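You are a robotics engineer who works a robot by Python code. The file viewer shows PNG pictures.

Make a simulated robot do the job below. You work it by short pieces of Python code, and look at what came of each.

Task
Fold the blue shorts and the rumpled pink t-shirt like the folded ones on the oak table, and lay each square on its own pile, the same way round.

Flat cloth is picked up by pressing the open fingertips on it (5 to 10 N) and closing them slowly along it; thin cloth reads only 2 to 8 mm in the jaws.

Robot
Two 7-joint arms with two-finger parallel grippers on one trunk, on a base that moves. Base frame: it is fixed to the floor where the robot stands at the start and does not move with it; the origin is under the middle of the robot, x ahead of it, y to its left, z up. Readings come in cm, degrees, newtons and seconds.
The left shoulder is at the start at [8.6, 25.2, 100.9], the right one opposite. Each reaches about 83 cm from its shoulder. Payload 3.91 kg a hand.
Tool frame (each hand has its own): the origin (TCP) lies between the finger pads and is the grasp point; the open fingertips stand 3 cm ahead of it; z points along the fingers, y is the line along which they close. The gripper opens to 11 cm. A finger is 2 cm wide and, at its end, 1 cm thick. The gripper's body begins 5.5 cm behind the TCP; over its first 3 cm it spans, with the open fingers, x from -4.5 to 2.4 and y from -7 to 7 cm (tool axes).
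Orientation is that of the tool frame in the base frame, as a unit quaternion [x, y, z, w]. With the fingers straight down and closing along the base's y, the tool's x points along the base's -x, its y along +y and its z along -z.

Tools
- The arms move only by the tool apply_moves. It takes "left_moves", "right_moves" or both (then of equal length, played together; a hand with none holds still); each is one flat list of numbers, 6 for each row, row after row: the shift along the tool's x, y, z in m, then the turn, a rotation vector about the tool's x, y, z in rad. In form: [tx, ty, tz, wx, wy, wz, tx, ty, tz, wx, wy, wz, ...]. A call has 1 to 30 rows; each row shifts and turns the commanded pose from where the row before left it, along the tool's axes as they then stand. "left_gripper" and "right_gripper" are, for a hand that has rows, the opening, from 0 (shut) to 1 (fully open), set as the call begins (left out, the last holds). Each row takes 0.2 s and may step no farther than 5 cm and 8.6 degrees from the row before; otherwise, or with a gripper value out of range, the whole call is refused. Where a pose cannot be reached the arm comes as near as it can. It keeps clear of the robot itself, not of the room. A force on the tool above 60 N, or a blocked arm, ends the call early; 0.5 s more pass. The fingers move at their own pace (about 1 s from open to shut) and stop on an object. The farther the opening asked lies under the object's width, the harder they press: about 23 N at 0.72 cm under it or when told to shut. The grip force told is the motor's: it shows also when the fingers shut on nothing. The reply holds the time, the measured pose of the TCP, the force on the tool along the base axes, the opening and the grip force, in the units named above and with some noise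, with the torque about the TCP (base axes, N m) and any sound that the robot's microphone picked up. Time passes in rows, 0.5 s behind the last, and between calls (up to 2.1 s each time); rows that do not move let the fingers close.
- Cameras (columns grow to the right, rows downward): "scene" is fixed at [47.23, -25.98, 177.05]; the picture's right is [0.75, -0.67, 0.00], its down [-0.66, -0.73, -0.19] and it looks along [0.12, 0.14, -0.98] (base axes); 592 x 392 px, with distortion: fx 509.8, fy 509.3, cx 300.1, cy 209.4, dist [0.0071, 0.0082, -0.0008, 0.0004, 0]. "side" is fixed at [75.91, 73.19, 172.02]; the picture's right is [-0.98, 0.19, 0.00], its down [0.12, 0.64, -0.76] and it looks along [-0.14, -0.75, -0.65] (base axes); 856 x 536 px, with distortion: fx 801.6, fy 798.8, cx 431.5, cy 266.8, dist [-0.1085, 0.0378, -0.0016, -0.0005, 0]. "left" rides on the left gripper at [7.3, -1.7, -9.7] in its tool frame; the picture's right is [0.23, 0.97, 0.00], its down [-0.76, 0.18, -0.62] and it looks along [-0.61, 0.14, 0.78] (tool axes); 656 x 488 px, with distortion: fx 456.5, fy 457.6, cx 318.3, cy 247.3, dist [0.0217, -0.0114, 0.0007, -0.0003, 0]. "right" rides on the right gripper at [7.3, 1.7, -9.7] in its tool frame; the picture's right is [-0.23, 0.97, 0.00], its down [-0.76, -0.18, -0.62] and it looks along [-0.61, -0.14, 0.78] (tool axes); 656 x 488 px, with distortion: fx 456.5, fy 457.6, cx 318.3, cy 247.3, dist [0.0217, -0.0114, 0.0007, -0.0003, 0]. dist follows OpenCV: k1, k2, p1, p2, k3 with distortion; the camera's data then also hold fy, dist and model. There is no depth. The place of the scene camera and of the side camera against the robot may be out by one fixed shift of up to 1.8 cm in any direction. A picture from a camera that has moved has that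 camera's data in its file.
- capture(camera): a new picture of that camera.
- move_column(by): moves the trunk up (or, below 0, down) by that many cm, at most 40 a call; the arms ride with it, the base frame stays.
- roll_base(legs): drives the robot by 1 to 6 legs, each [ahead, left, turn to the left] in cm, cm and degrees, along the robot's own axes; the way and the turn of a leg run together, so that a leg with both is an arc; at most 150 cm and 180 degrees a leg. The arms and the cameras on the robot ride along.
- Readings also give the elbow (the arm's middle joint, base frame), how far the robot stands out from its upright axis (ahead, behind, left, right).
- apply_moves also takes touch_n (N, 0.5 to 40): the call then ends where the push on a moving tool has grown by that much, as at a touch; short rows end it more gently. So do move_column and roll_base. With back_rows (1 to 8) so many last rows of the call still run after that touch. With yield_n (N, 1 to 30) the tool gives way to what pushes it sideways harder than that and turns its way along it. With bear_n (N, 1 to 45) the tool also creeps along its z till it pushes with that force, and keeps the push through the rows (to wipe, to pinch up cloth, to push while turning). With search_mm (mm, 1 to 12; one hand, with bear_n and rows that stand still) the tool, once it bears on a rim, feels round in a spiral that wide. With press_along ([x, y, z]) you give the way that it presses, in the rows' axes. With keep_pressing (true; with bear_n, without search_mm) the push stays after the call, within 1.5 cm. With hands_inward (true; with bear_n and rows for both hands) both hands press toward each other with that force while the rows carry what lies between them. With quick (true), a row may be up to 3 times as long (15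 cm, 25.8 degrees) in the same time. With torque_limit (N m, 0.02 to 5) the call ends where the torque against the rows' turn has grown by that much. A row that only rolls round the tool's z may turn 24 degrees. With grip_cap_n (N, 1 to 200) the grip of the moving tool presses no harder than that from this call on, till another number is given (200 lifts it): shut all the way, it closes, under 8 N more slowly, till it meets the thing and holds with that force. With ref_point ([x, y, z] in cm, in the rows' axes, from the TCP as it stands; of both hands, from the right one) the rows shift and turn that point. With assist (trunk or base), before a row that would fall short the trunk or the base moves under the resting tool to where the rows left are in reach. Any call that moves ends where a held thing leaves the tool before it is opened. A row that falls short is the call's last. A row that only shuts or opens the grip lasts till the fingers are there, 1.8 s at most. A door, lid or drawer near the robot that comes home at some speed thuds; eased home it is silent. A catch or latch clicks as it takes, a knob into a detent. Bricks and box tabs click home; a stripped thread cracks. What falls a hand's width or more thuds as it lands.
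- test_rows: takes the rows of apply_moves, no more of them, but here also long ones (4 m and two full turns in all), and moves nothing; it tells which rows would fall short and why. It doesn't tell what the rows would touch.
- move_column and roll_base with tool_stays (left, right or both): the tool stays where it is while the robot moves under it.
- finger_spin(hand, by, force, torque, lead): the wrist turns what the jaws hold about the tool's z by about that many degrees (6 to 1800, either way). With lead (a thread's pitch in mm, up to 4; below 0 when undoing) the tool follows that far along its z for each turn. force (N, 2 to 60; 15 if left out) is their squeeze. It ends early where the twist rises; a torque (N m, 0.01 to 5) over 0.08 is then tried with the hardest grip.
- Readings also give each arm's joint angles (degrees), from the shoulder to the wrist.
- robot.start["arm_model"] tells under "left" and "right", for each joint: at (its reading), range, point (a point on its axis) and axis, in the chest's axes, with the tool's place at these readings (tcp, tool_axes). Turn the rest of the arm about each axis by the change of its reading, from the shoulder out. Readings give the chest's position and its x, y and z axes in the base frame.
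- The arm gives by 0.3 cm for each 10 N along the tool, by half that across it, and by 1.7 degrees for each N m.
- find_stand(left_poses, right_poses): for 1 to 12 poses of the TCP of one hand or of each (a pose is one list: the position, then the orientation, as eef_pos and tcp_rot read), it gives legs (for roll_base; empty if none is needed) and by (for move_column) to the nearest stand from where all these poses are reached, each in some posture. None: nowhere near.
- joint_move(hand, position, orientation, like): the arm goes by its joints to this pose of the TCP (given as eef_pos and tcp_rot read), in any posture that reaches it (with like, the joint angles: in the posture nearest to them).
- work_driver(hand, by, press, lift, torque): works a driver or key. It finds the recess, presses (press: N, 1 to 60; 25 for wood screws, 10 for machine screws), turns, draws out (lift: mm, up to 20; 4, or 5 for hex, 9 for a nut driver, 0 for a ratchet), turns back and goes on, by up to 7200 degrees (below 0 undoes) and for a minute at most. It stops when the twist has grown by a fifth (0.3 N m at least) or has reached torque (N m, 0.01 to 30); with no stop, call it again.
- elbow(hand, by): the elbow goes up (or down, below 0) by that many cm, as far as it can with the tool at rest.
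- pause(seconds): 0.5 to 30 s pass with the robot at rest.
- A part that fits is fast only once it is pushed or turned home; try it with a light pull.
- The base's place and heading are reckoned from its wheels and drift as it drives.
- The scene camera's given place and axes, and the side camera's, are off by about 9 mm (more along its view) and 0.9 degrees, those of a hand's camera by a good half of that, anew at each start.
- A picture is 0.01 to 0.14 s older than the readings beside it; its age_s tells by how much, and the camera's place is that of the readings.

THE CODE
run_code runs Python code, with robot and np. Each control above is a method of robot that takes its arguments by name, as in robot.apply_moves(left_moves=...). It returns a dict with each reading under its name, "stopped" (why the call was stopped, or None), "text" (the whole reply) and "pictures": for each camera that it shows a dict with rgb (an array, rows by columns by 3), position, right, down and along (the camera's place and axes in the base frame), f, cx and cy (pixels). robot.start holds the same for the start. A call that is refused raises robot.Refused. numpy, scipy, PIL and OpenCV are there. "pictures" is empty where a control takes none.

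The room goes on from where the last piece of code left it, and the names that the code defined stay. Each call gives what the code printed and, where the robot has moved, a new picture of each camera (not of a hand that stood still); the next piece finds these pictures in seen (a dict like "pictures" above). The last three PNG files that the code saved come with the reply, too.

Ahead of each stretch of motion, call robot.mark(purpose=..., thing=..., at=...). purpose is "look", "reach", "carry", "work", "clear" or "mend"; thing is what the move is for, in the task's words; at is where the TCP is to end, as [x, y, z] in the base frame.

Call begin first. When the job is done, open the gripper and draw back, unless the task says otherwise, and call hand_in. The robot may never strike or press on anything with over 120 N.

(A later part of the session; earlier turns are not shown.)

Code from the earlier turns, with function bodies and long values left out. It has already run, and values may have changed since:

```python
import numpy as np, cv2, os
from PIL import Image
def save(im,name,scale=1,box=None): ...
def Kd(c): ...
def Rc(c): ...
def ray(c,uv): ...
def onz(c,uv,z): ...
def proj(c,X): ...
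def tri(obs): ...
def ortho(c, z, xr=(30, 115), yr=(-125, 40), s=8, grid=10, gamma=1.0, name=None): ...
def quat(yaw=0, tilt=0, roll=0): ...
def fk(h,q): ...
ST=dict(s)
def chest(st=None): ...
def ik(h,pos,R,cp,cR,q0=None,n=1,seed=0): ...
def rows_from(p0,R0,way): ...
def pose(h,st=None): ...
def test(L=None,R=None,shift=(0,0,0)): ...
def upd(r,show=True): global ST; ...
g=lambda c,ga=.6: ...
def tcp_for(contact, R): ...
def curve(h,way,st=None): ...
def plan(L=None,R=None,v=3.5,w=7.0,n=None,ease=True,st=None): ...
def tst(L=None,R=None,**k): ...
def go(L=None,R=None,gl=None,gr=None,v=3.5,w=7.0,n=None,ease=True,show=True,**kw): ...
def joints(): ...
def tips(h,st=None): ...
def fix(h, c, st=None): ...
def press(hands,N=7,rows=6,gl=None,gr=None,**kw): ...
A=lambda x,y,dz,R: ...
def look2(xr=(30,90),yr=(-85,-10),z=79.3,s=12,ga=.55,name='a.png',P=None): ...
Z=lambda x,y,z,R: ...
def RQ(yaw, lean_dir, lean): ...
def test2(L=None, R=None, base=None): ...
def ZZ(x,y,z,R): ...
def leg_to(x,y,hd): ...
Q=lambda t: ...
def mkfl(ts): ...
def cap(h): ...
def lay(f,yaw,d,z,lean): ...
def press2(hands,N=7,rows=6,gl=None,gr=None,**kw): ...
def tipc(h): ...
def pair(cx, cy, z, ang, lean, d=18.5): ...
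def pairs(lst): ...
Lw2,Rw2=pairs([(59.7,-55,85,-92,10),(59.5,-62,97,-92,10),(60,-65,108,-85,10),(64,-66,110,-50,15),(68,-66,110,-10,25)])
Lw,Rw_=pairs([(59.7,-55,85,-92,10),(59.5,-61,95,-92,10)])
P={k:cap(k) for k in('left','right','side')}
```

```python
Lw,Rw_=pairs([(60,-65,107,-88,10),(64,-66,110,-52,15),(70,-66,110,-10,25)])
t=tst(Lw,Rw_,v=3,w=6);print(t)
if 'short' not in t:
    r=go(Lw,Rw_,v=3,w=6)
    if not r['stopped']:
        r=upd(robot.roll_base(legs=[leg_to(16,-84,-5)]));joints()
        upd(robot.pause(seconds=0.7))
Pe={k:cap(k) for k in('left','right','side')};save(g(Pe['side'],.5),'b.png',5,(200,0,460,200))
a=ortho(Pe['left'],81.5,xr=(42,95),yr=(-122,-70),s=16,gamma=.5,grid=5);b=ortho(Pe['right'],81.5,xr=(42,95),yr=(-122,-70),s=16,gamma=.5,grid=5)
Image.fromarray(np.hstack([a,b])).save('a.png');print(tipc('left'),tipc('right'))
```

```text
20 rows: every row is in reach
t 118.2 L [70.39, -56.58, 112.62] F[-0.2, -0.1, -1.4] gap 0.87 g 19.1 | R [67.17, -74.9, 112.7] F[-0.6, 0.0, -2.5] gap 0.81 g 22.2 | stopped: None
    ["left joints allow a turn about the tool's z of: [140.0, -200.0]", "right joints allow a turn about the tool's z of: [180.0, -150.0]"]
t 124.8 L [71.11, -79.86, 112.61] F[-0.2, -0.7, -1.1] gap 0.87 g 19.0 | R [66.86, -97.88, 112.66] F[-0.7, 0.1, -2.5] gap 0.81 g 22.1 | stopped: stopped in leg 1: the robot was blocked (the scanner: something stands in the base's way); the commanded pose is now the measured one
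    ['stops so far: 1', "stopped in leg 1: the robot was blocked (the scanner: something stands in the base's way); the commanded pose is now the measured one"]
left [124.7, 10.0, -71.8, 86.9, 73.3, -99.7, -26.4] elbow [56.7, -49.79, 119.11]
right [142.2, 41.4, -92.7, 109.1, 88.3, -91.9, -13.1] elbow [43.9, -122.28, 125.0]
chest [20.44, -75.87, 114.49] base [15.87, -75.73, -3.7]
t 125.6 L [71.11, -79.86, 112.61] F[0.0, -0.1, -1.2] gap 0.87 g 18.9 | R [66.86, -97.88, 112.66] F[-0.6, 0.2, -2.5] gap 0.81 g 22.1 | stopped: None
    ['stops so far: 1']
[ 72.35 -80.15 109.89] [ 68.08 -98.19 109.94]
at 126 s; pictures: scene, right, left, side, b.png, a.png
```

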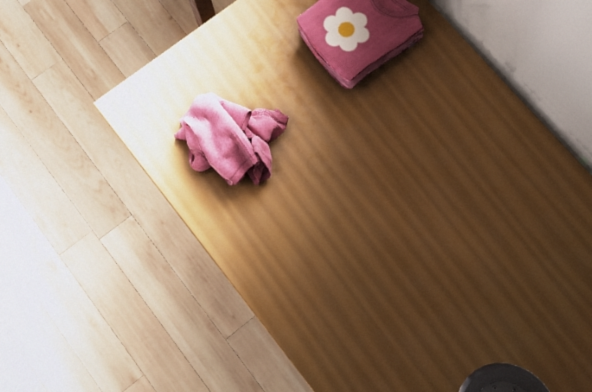

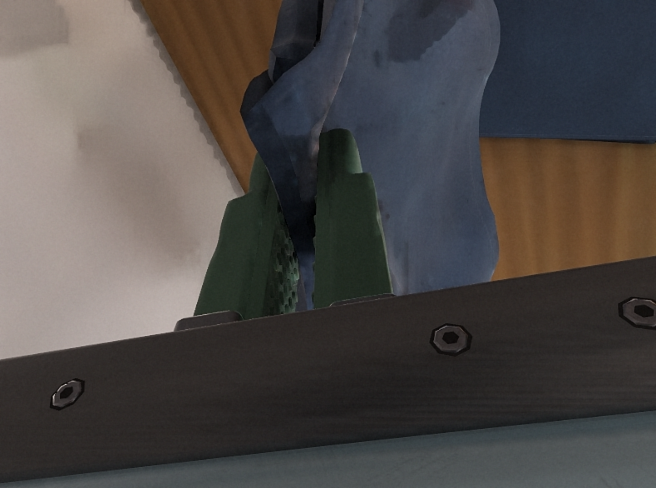

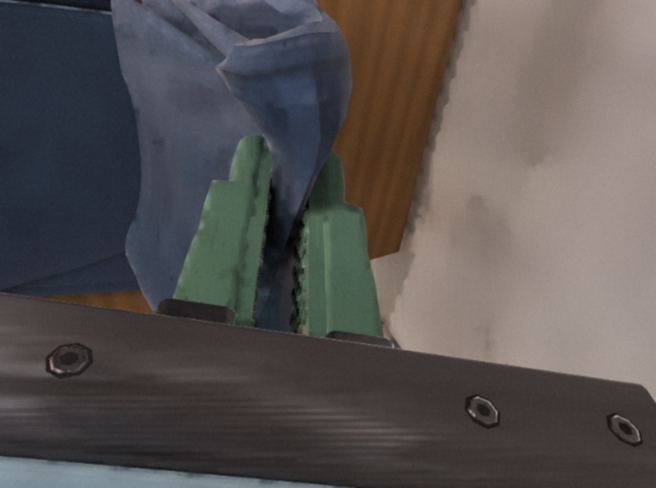

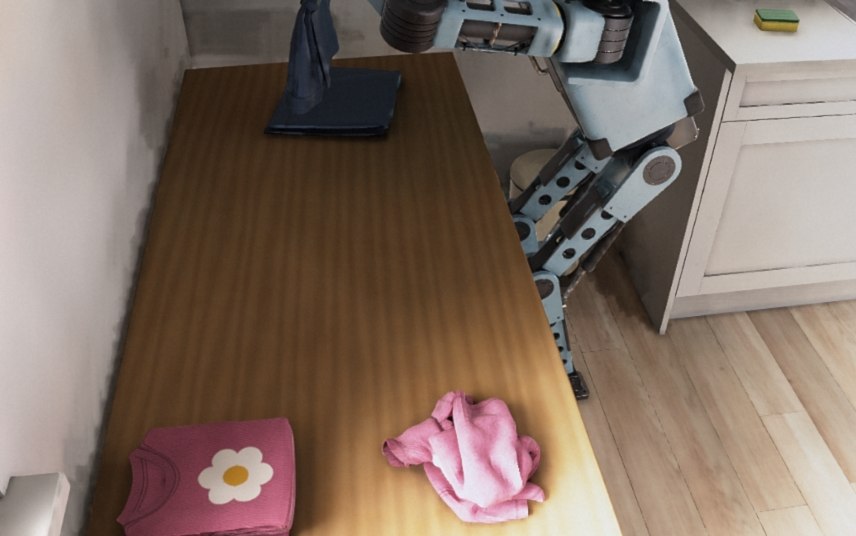

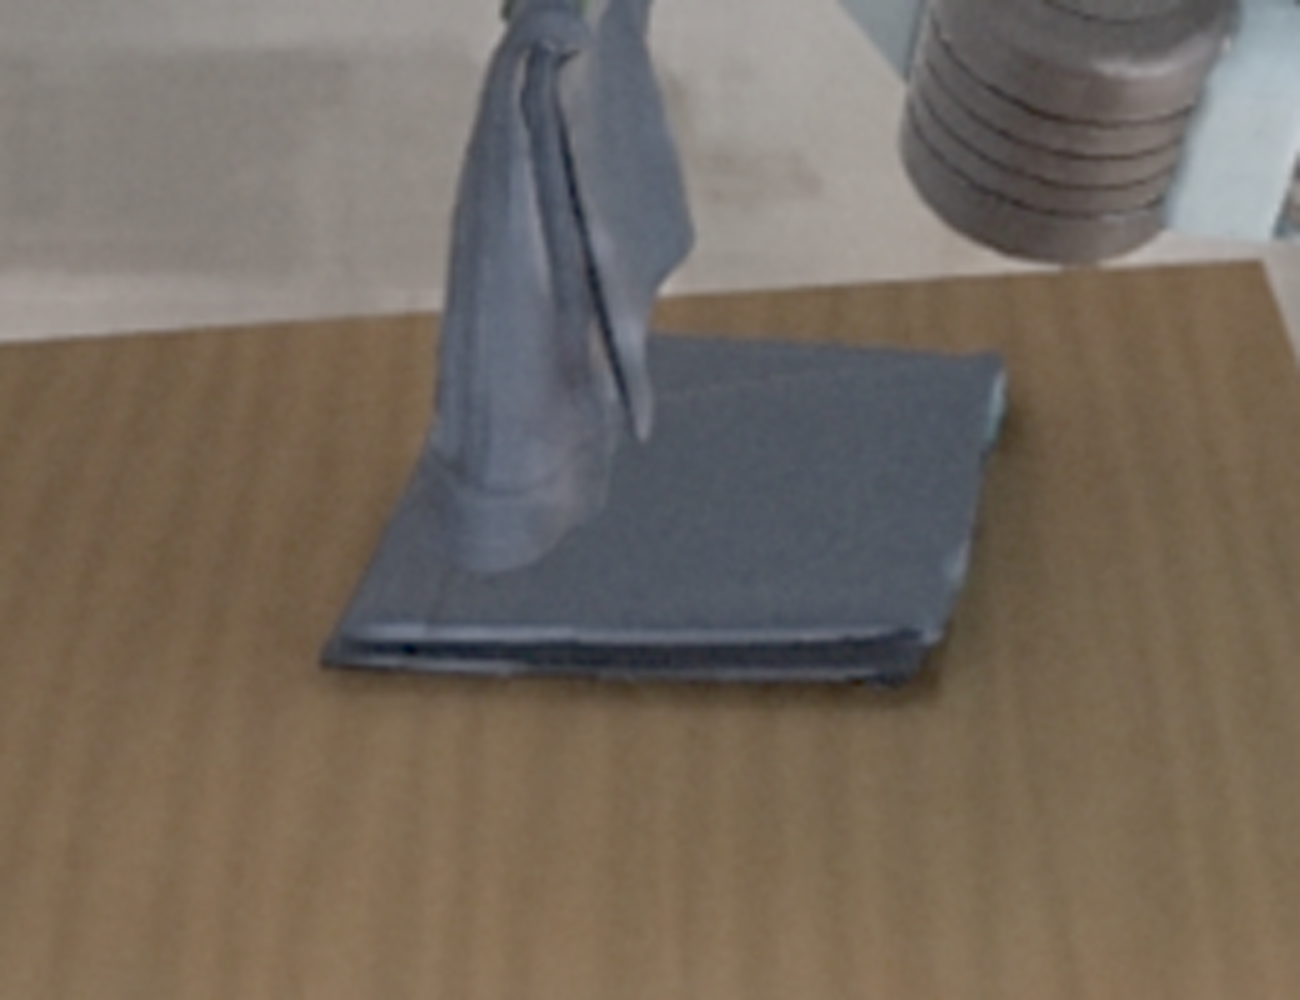

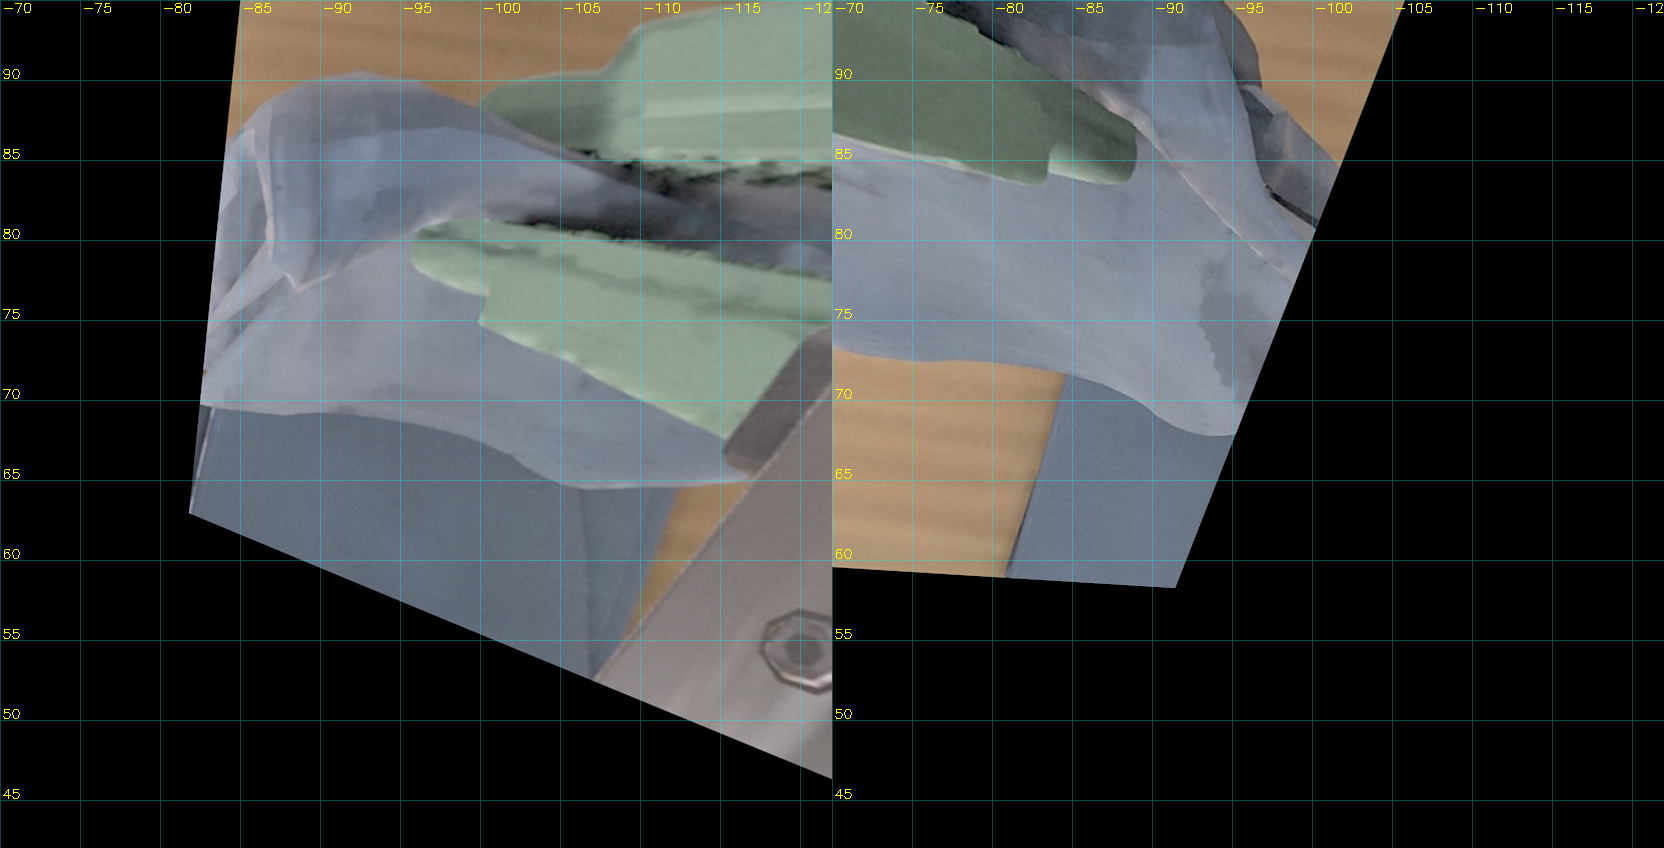

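```python
ANG=-15.3;uu=np.array([np.cos(np.radians(ANG)),np.sin(np.radians(ANG))]);C0=np.array([56.7,-93.8])
def layp(lst): return pairs([(*(C0+uu*d),z,ANG,le) for d,z,le in lst])
for l0,l1 in ((45,45),(45,38),(50,40),(40,30)):
    Lw,Rw_=layp([(27.5,107,l0),(26,101.5,l0),(21,96.3,l0),(14,92.5,l0),(7,87.5,(l0+l1)/2),(0.5,84,l1)])
    print(l0,l1,tst(Lw,Rw_,v=3.5))
```

```text
45 45 18 rows: right hand would fall short: row 17, 18 (row 17: joint 4 at its end (1 is at the shoulder); short by 2.5 cm and 0.0 degrees; the last pose is in reach with the trunk moved by 5.0 cm; with assist the robot looks for a place from which the rows are in reach)
45 38 18 rows: right hand would fall short: row 17, 18 (row 17: joint 4 at its end (1 is at the shoulder); short by 1.0 cm and 0.0 degrees; the last pose is in reach with the trunk moved by 5.0 cm; with assist the robot looks for a place from which the rows are in reach)
50 40 18 rows: right hand would fall short: row 17, 18 (row 17: joint 4 at its end (1 is at the shoulder); short by 1.9 cm and 1.0 degrees; the last pose is in reach with the trunk moved by 5.0 cm; with assist the robot looks for a place from which the rows are in reach)
40 30 18 rows: left hand would fall short: row 5 (row 5: the arm would meet the robot's body; short by 0.7 cm and 1.0 degrees; another posture of the arm reaches the last pose; with assist the robot looks for a place from which the rows are in reach)
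at 129 s; pictures: scene, side
```

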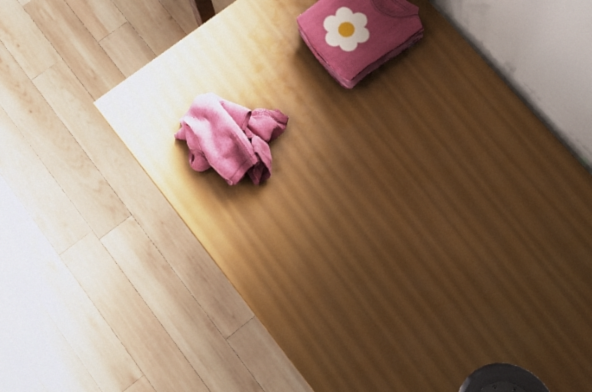

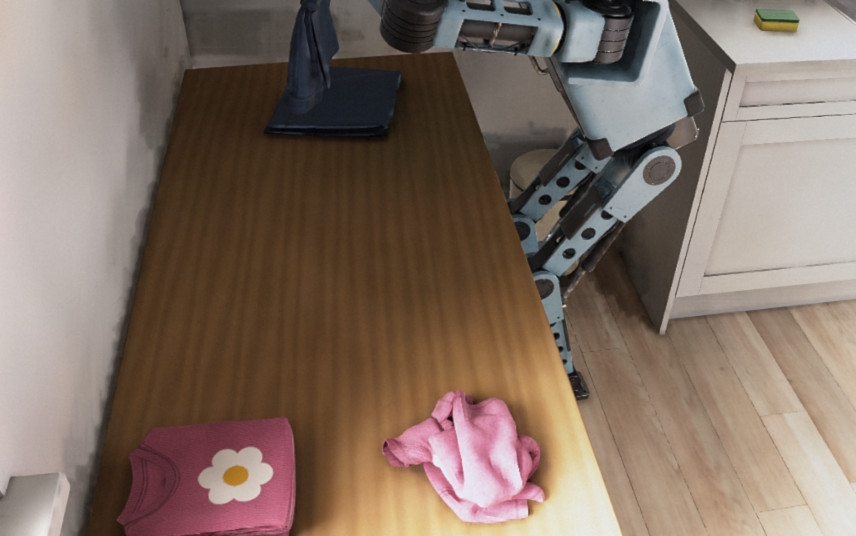

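```python
robot.mark(purpose='carry',thing='blue shorts (lay on their pile)',at=[56,-93,86])
Lw,Rw_=layp([(27,109,45),(27,105,45),(25.5,101,45),(21.5,96.8,45)])
t=tst(Lw,Rw_,v=2.2);print(t)
if 'short' not in t: go(Lw,Rw_,v=2.2)
Pe={k:cap(k) for k in('left','right','side')};save(g(Pe['side'],.5),'b.png',5,(200,0,460,200))
```

```text
17 rows: every row is in reach
t 133.8 L [77.83, -89.98, 98.9] F[-0.1, -0.2, -1.0] gap 0.87 g 18.9 | R [72.95, -107.85, 98.93] F[-0.7, -0.5, -2.8] gap 0.81 g 21.4 | stopped: None
    ["left joints allow a turn about the tool's z of: [170.0, -210.0]", "right joints allow a turn about the tool's z of: [270.0, -180.0]", 'stops so far: 1']
at 134 s; pictures: scene, right, left, side, b.png
```

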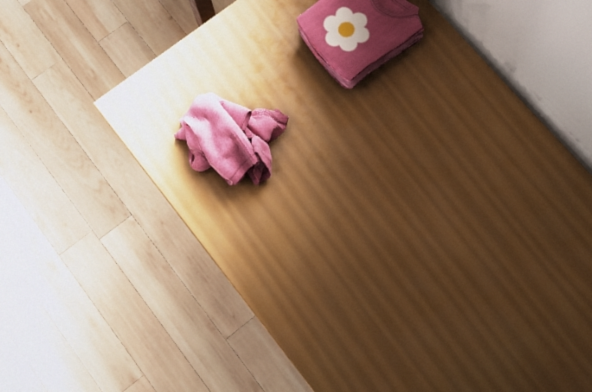

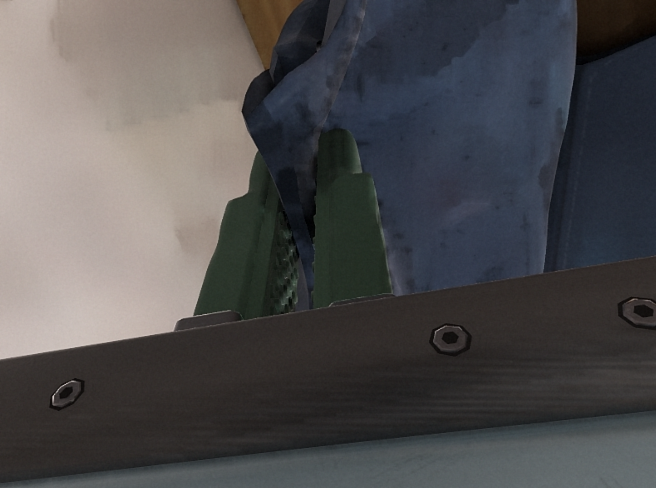

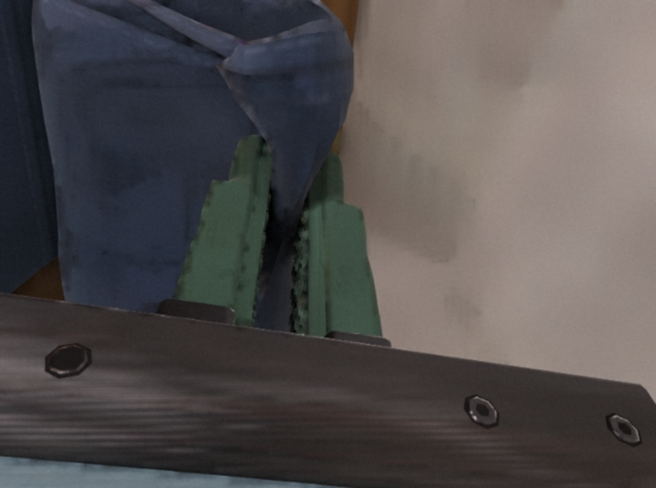

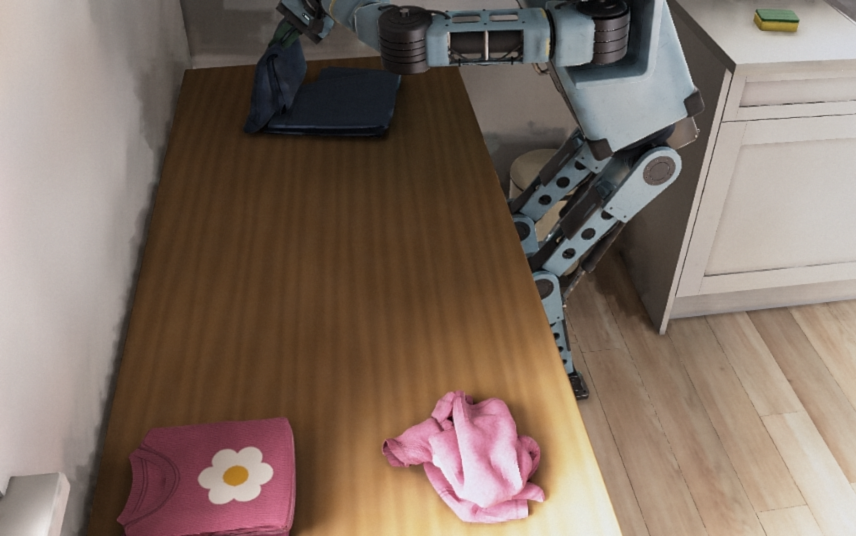

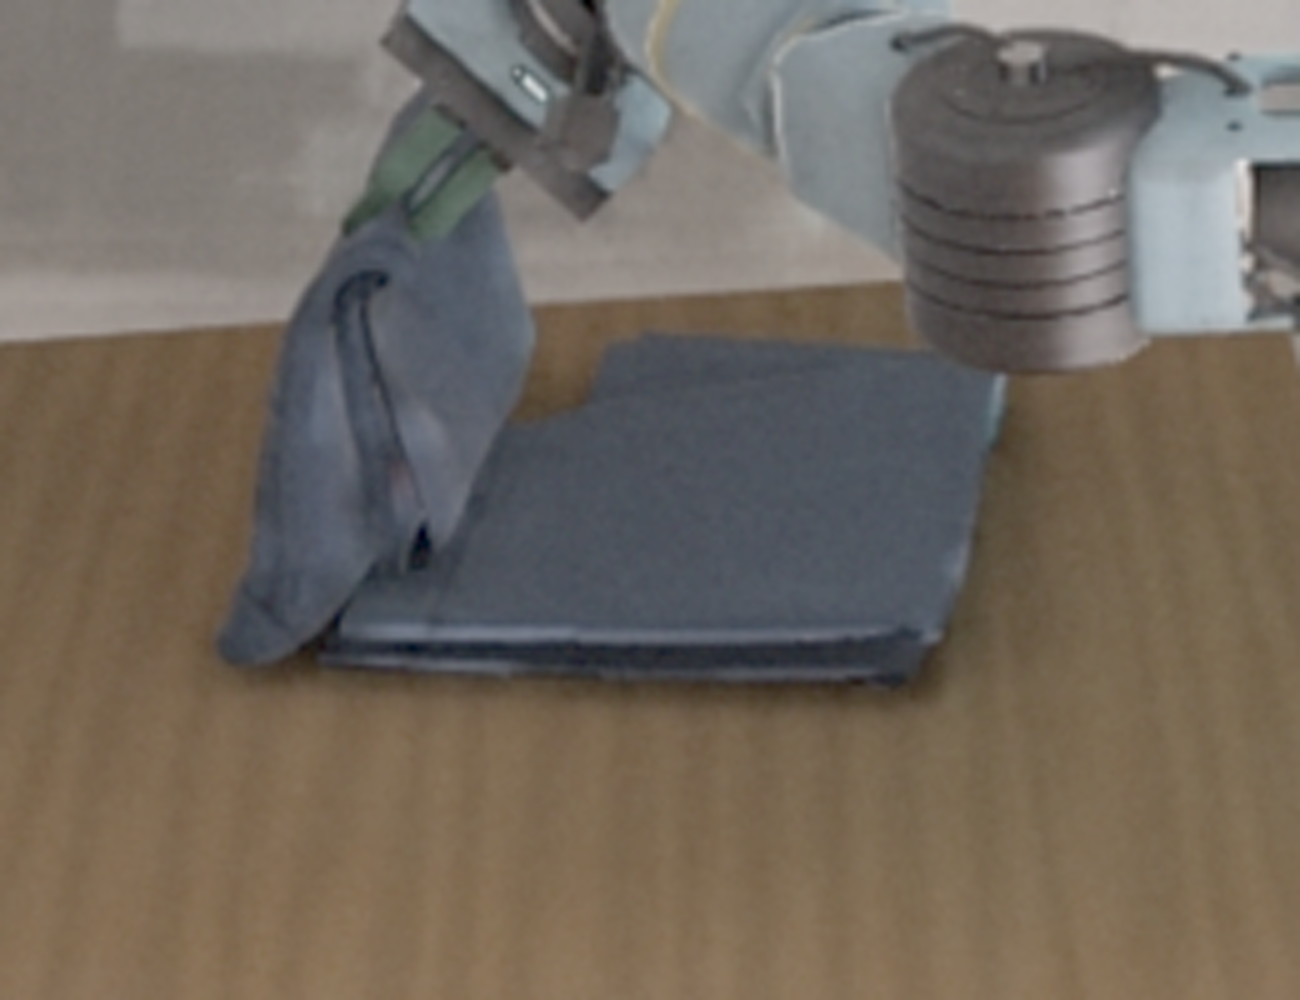

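```python
upd(robot.move_column(by=8,tool_stays='both'));joints()
full=[(14,93,45),(7,87.7,45),(2,84.6,45),(0,83.8,45)]
Lw,Rw_=layp(full);t=tst(Lw,Rw_,v=1.8);print(t)
Lw,Rw_=layp(full[:3]);t=tst(Lw,Rw_,v=1.8);print(t)
if 'short' not in t: go(Lw,Rw_,v=1.8)
Pe={k:cap(k) for k in('left','right','side')};save(g(Pe['side'],.5),'b.png',5,(200,0,460,200))
```

```text
t 136.5 L [77.78, -90.01, 98.82] F[0.0, -0.3, -0.8] gap 0.87 g 19.4 | R [72.95, -107.79, 98.8] F[-0.7, -0.3, -2.9] gap 0.81 g 21.7 | stopped: None
    ['stops so far: 1']
left [96.3, -5.2, -95.7, 62.3, 41.6, -60.5, -18.7] elbow [52.5, -58.59, 117.08]
right [108.3, 48.5, -111.8, 104.6, 38.4, -61.2, -0.8] elbow [40.21, -125.39, 122.71]
chest [17.05, -75.68, 123.1] base [15.87, -75.73, -3.7]
16 rows: every row is in reach
15 rows: every row is in reach
t 140.4 L [59.07, -84.77, 86.9] F[0.4, -0.4, -0.7] gap 0.87 g 18.2 | R [54.2, -102.7, 86.85] F[0.1, -0.5, -2.8] gap 0.81 g 21.7 | stopped: None
    ["left joints allow a turn about the tool's z of: [120.0, -200.0]", "right joints allow a turn about the tool's z of: [250.0, -220.0]", 'stops so far: 1']
at 140 s; pictures: scene, right, left, side, b.png
```

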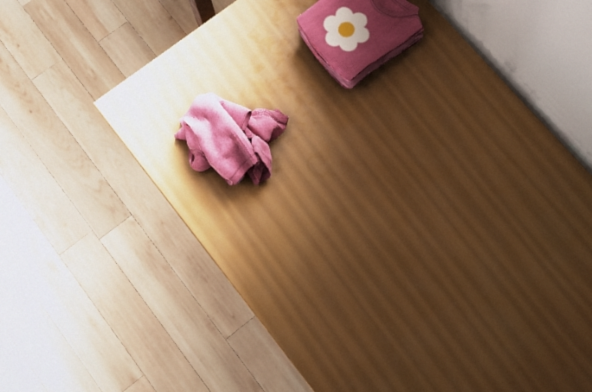

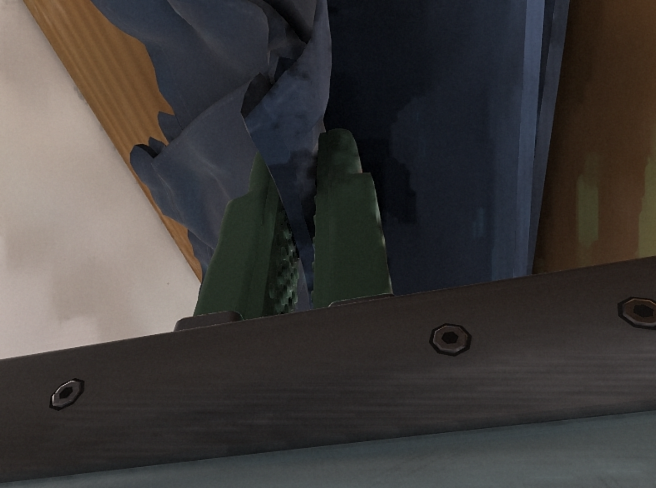

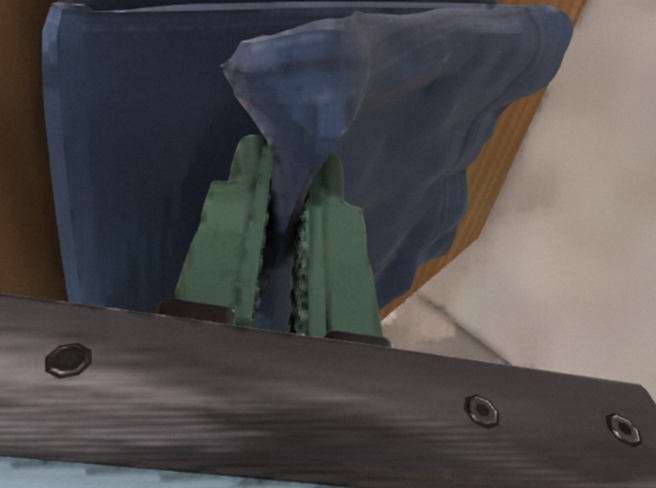

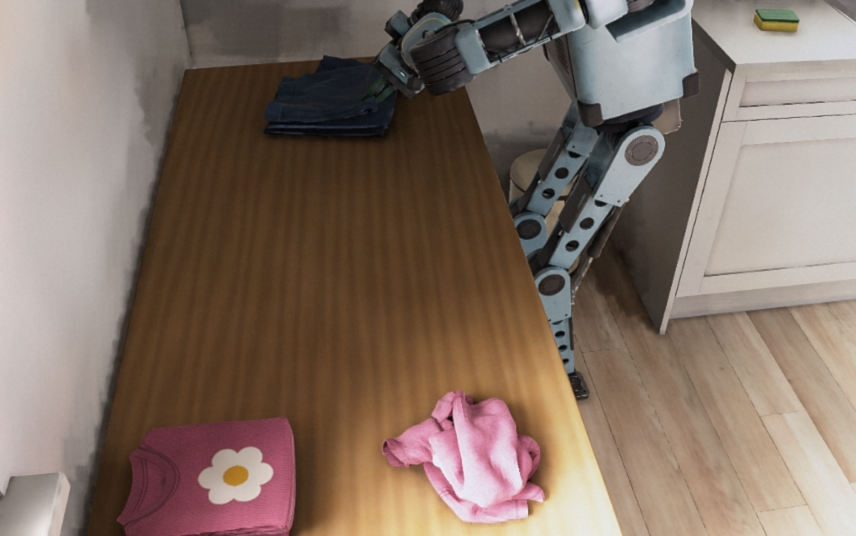

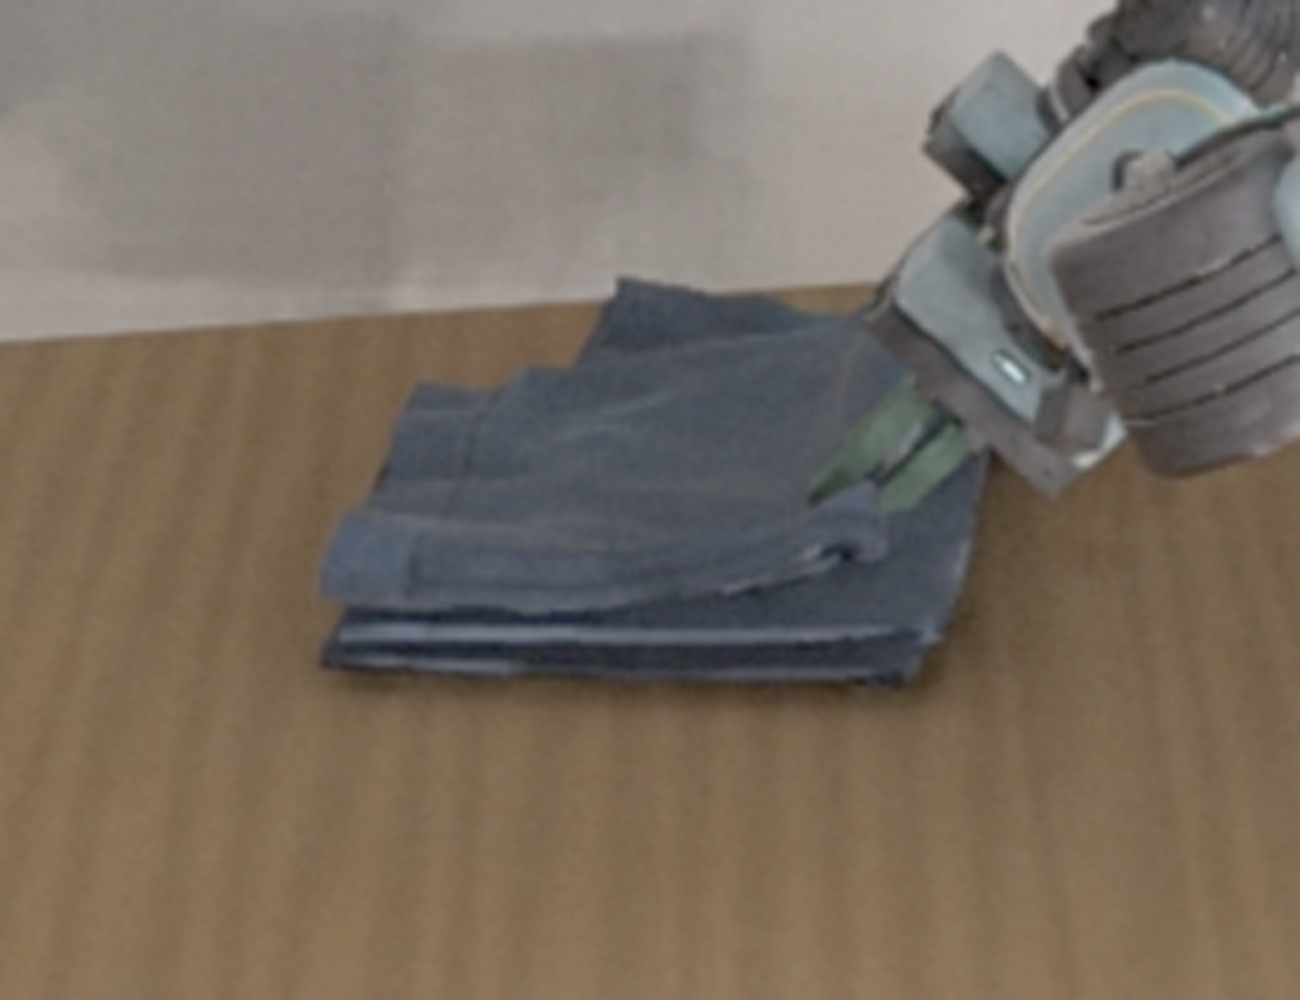

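```python
Lw,Rw_=layp([(-0.2,83.4,45)]);go(Lw,Rw_,v=1)
robot.mark(purpose='clear',thing='blue shorts',at=[47,-91,92])
Lw,Rw_=layp([(-2.5,83.8,42),(-6,84.5,34),(-8.5,90,18)]);t=tst(Lw,Rw_,v=1.5,w=4);print(t)
if 'short' not in t:
    upd(robot.apply_moves(left_moves=[0.]*12,right_moves=[0.]*12,left_gripper=3/11,right_gripper=3/11))
    go(Lw,Rw_,v=1.5,w=4)
Pe={k:cap(k) for k in('left','right','side')};save(g(Pe['side'],.5),'b.png',5,(200,0,460,200))
```

```text
t 141.7 L [56.81, -84.27, 85.53] F[0.8, -0.1, -0.7] gap 0.87 g 19.3 | R [52.03, -102.11, 85.47] F[-0.1, -0.9, -2.4] gap 0.81 g 21.7 | stopped: None
    ["left joints allow a turn about the tool's z of: [120.0, -200.0]", "right joints allow a turn about the tool's z of: [250.0, -220.0]", 'stops so far: 1']
10 rows: right hand would fall short: row 8, 9 (row 8: joint 4 at its end (1 is at the shoulder); short by 0.5 cm and 1.0 degrees; the last pose is in reach with the trunk moved by -35.0 cm; with assist the robot looks for a place from which the rows are in reach)
at 142 s; pictures: scene, right, left, side, b.png
```

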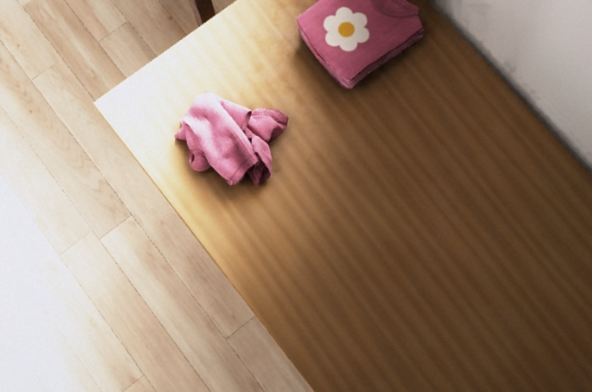

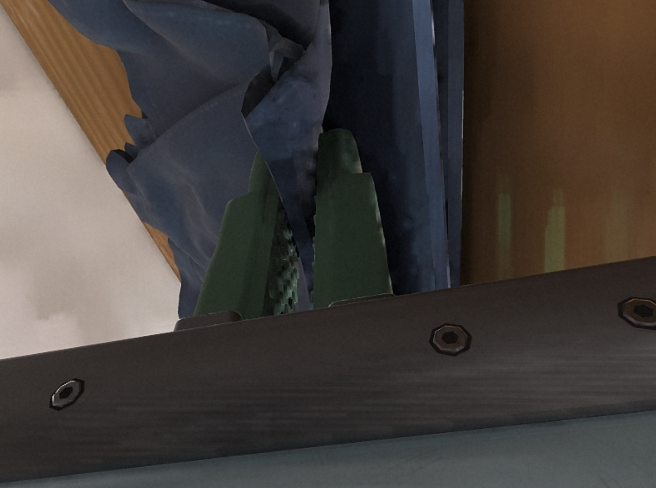

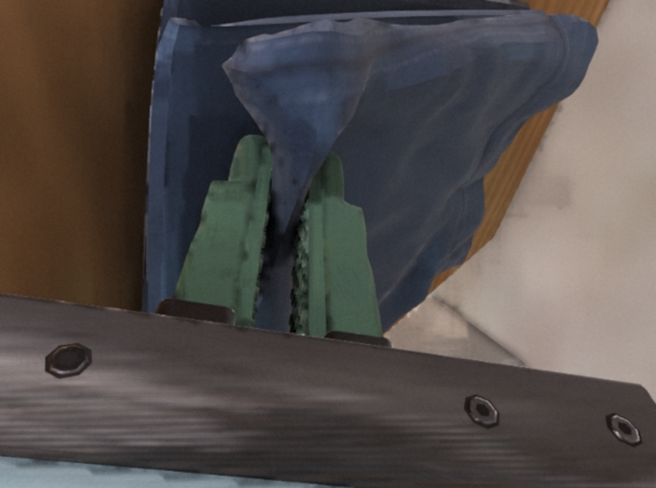

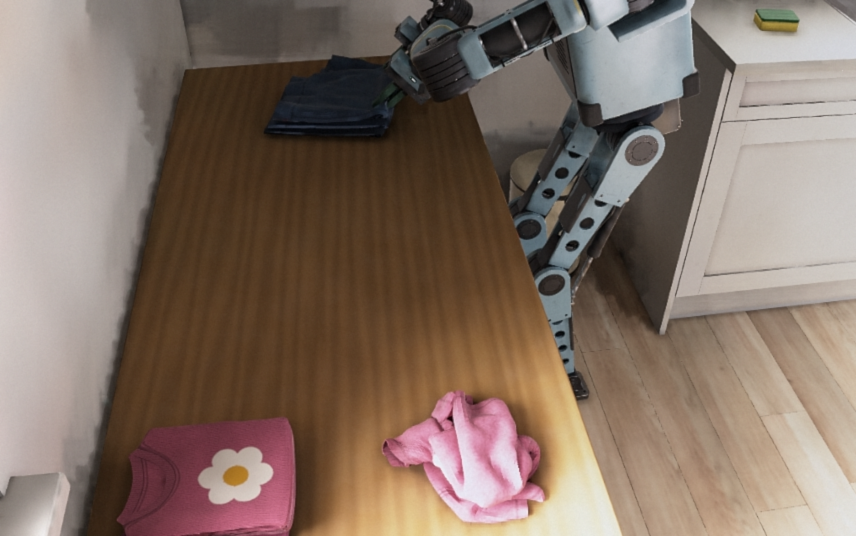

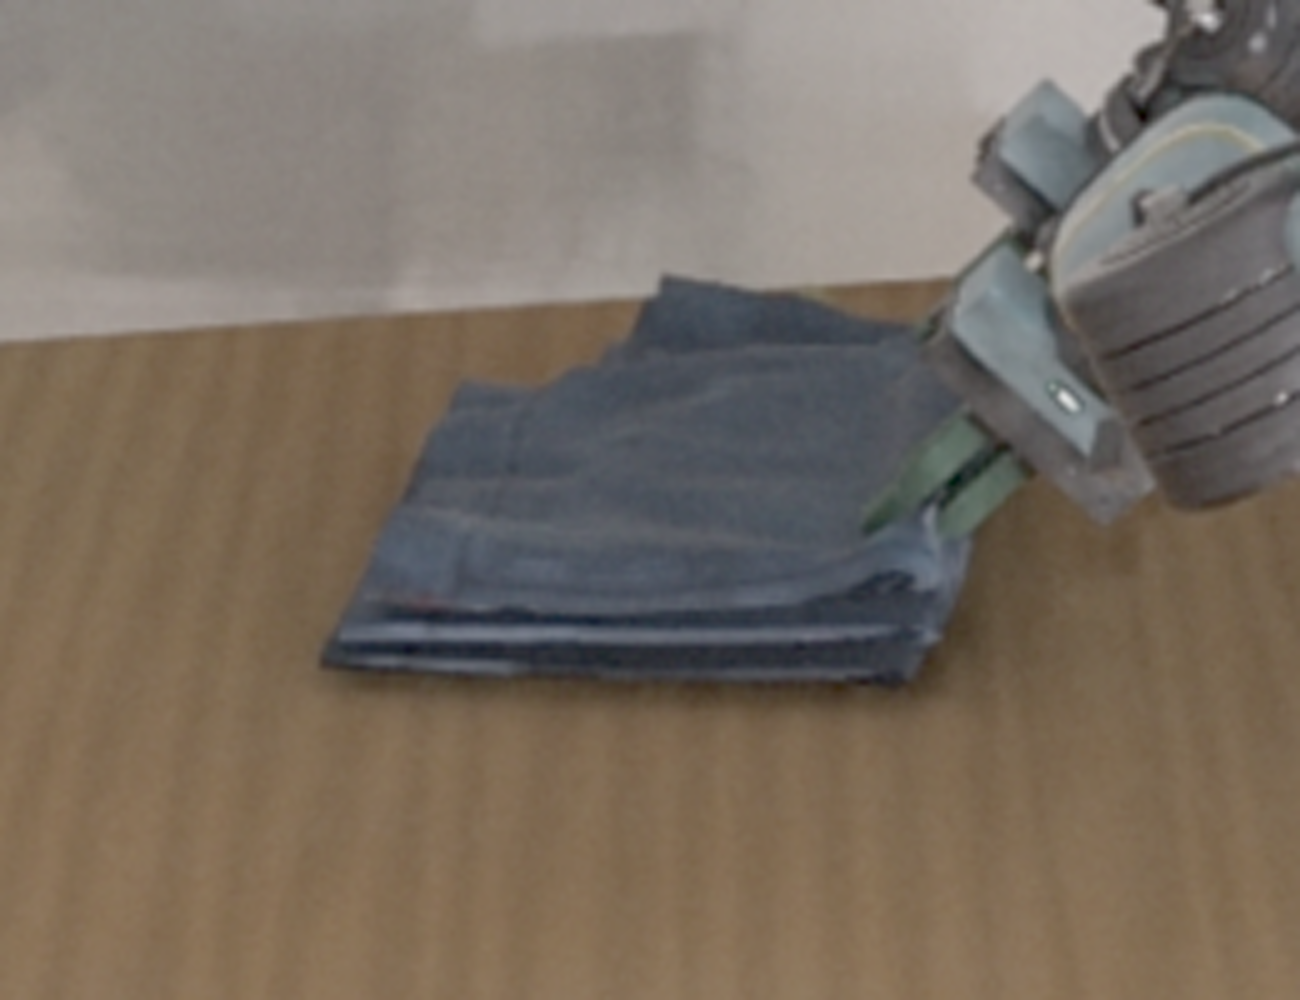

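```python
Lw,Rw_=layp([(-2.5,83.9,41),(-6,84.8,29),(-8,90,10)]);t=tst(Lw,Rw_,v=1.5,w=4);print(t)
if 'short' not in t:
    upd(robot.apply_moves(left_moves=[0.]*12,right_moves=[0.]*12,left_gripper=3/11,right_gripper=3/11))
    go(Lw,Rw_,v=1.5,w=4)
Pe={k:cap(k) for k in('left','right','side')};save(g(Pe['side'],.5),'b.png',5,(200,0,460,200))
```

```text
12 rows: every row is in reach
t 142.6 L [56.82, -84.28, 85.52] F[0.0, 0.6, -0.5] gap 2.98 g 0.3 | R [52.04, -102.13, 85.46] F[-0.7, -0.9, -2.2] gap 3.01 g 0.2 | stopped: None
    ["left joints allow a turn about the tool's z of: [120.0, -200.0]", "right joints allow a turn about the tool's z of: [250.0, -220.0]", 'stops so far: 1']
t 145.5 L [51.0, -82.63, 93.04] F[-0.2, 0.3, 0.1] gap 2.94 g 0.0 | R [45.97, -100.45, 92.99] F[-0.1, -0.1, -0.8] gap 3.01 g 0.0 | stopped: None
    ["left joints allow a turn about the tool's z of: [180.0, -190.0]", "right joints allow a turn about the tool's z of: [170.0, -190.0]", 'stops so far: 1']
at 145 s; pictures: scene, right, left, side, b.png
```

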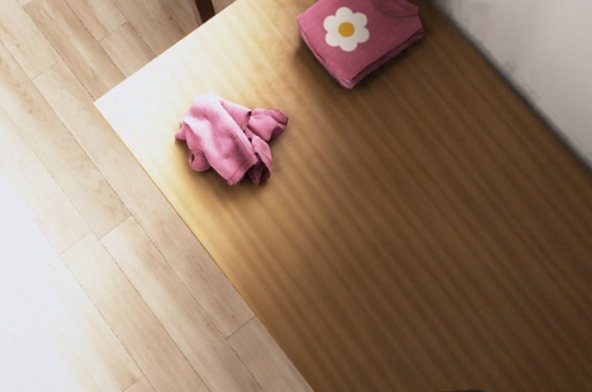

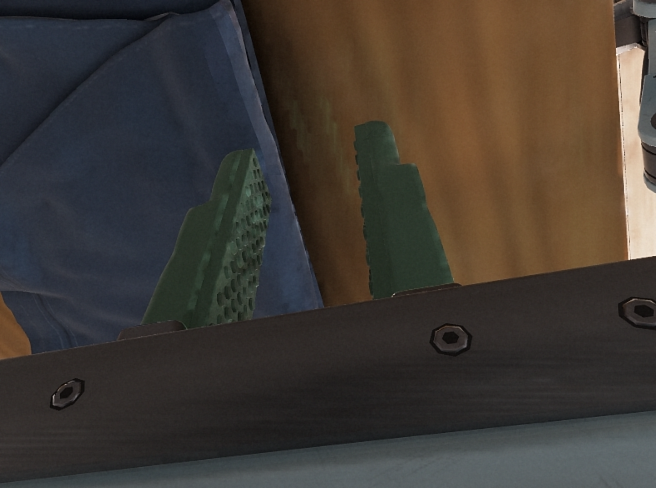

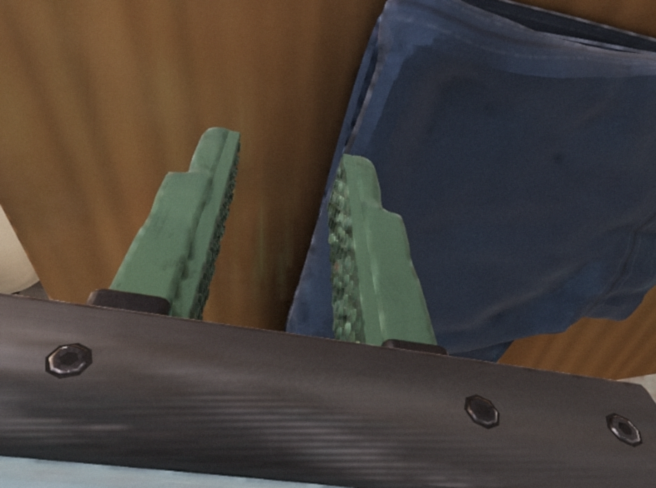

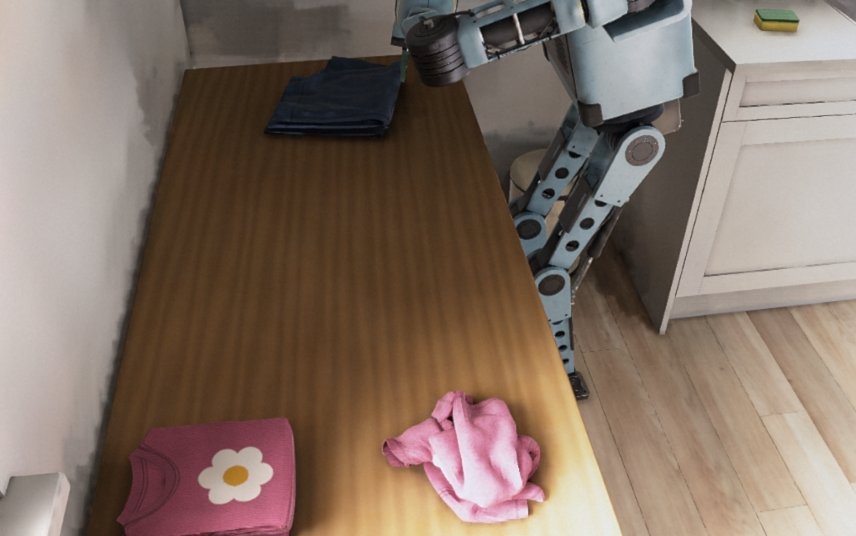

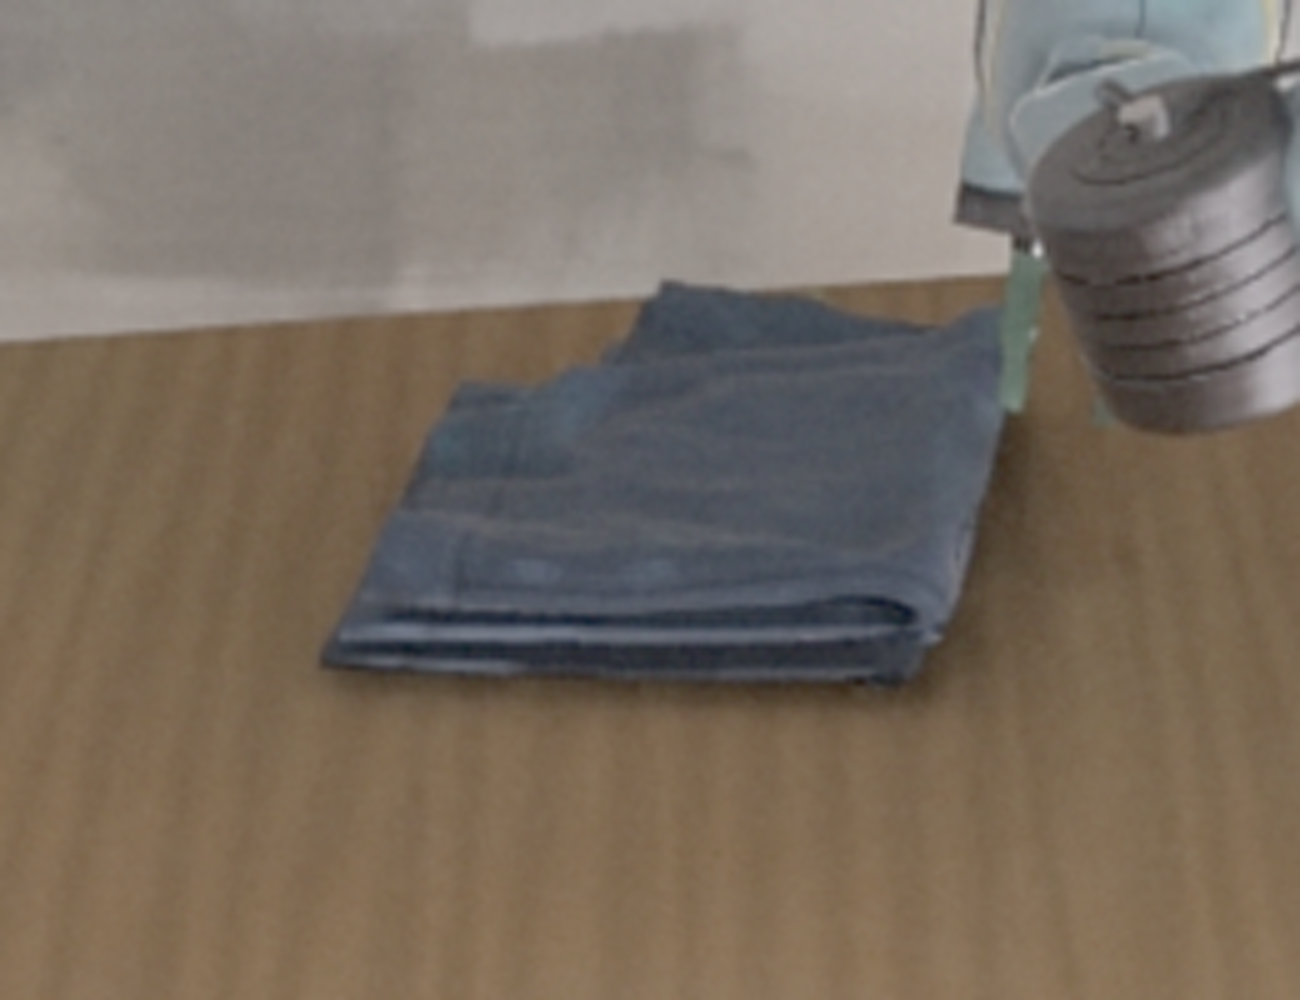

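```python
robot.mark(purpose='reach',thing='pink t-shirt (hem corner on top of the heap)',at=[60,-2,86])
r=upd(robot.roll_base(legs=[leg_to(11,-22,0)]));joints()
Pf={k:cap(k) for k in('left','right','side','scene')}
save(g(Pf['side'],.9),'a.png',7,(370,375,560,536));save(g(Pf['scene'],.9),'b.png',9,(165,80,300,200))
save(g(Pf['side'],.7),'c.png',6,(105,400,315,536))
```

```text
t 151.0 L [46.83, -25.97, 93.02] F[-0.3, 0.6, -0.1] gap 2.94 g 0.0 | R [42.65, -44.07, 92.98] F[-0.5, -0.2, -0.4] gap 3.01 g 0.1 | stopped: None
    ['stops so far: 1']
left [86.2, 7.6, -91.3, 107.4, 60.7, -91.6, -2.6] elbow [46.41, 5.51, 111.6]
right [101.4, 57.1, -111.4, 139.9, 59.2, -77.6, 9.9] elbow [34.1, -72.6, 120.1]
chest [12.58, -20.62, 123.12] base [11.6, -20.9, -0.8]
at 151 s; pictures: scene, right, left, side, a.png, b.png, c.png
```

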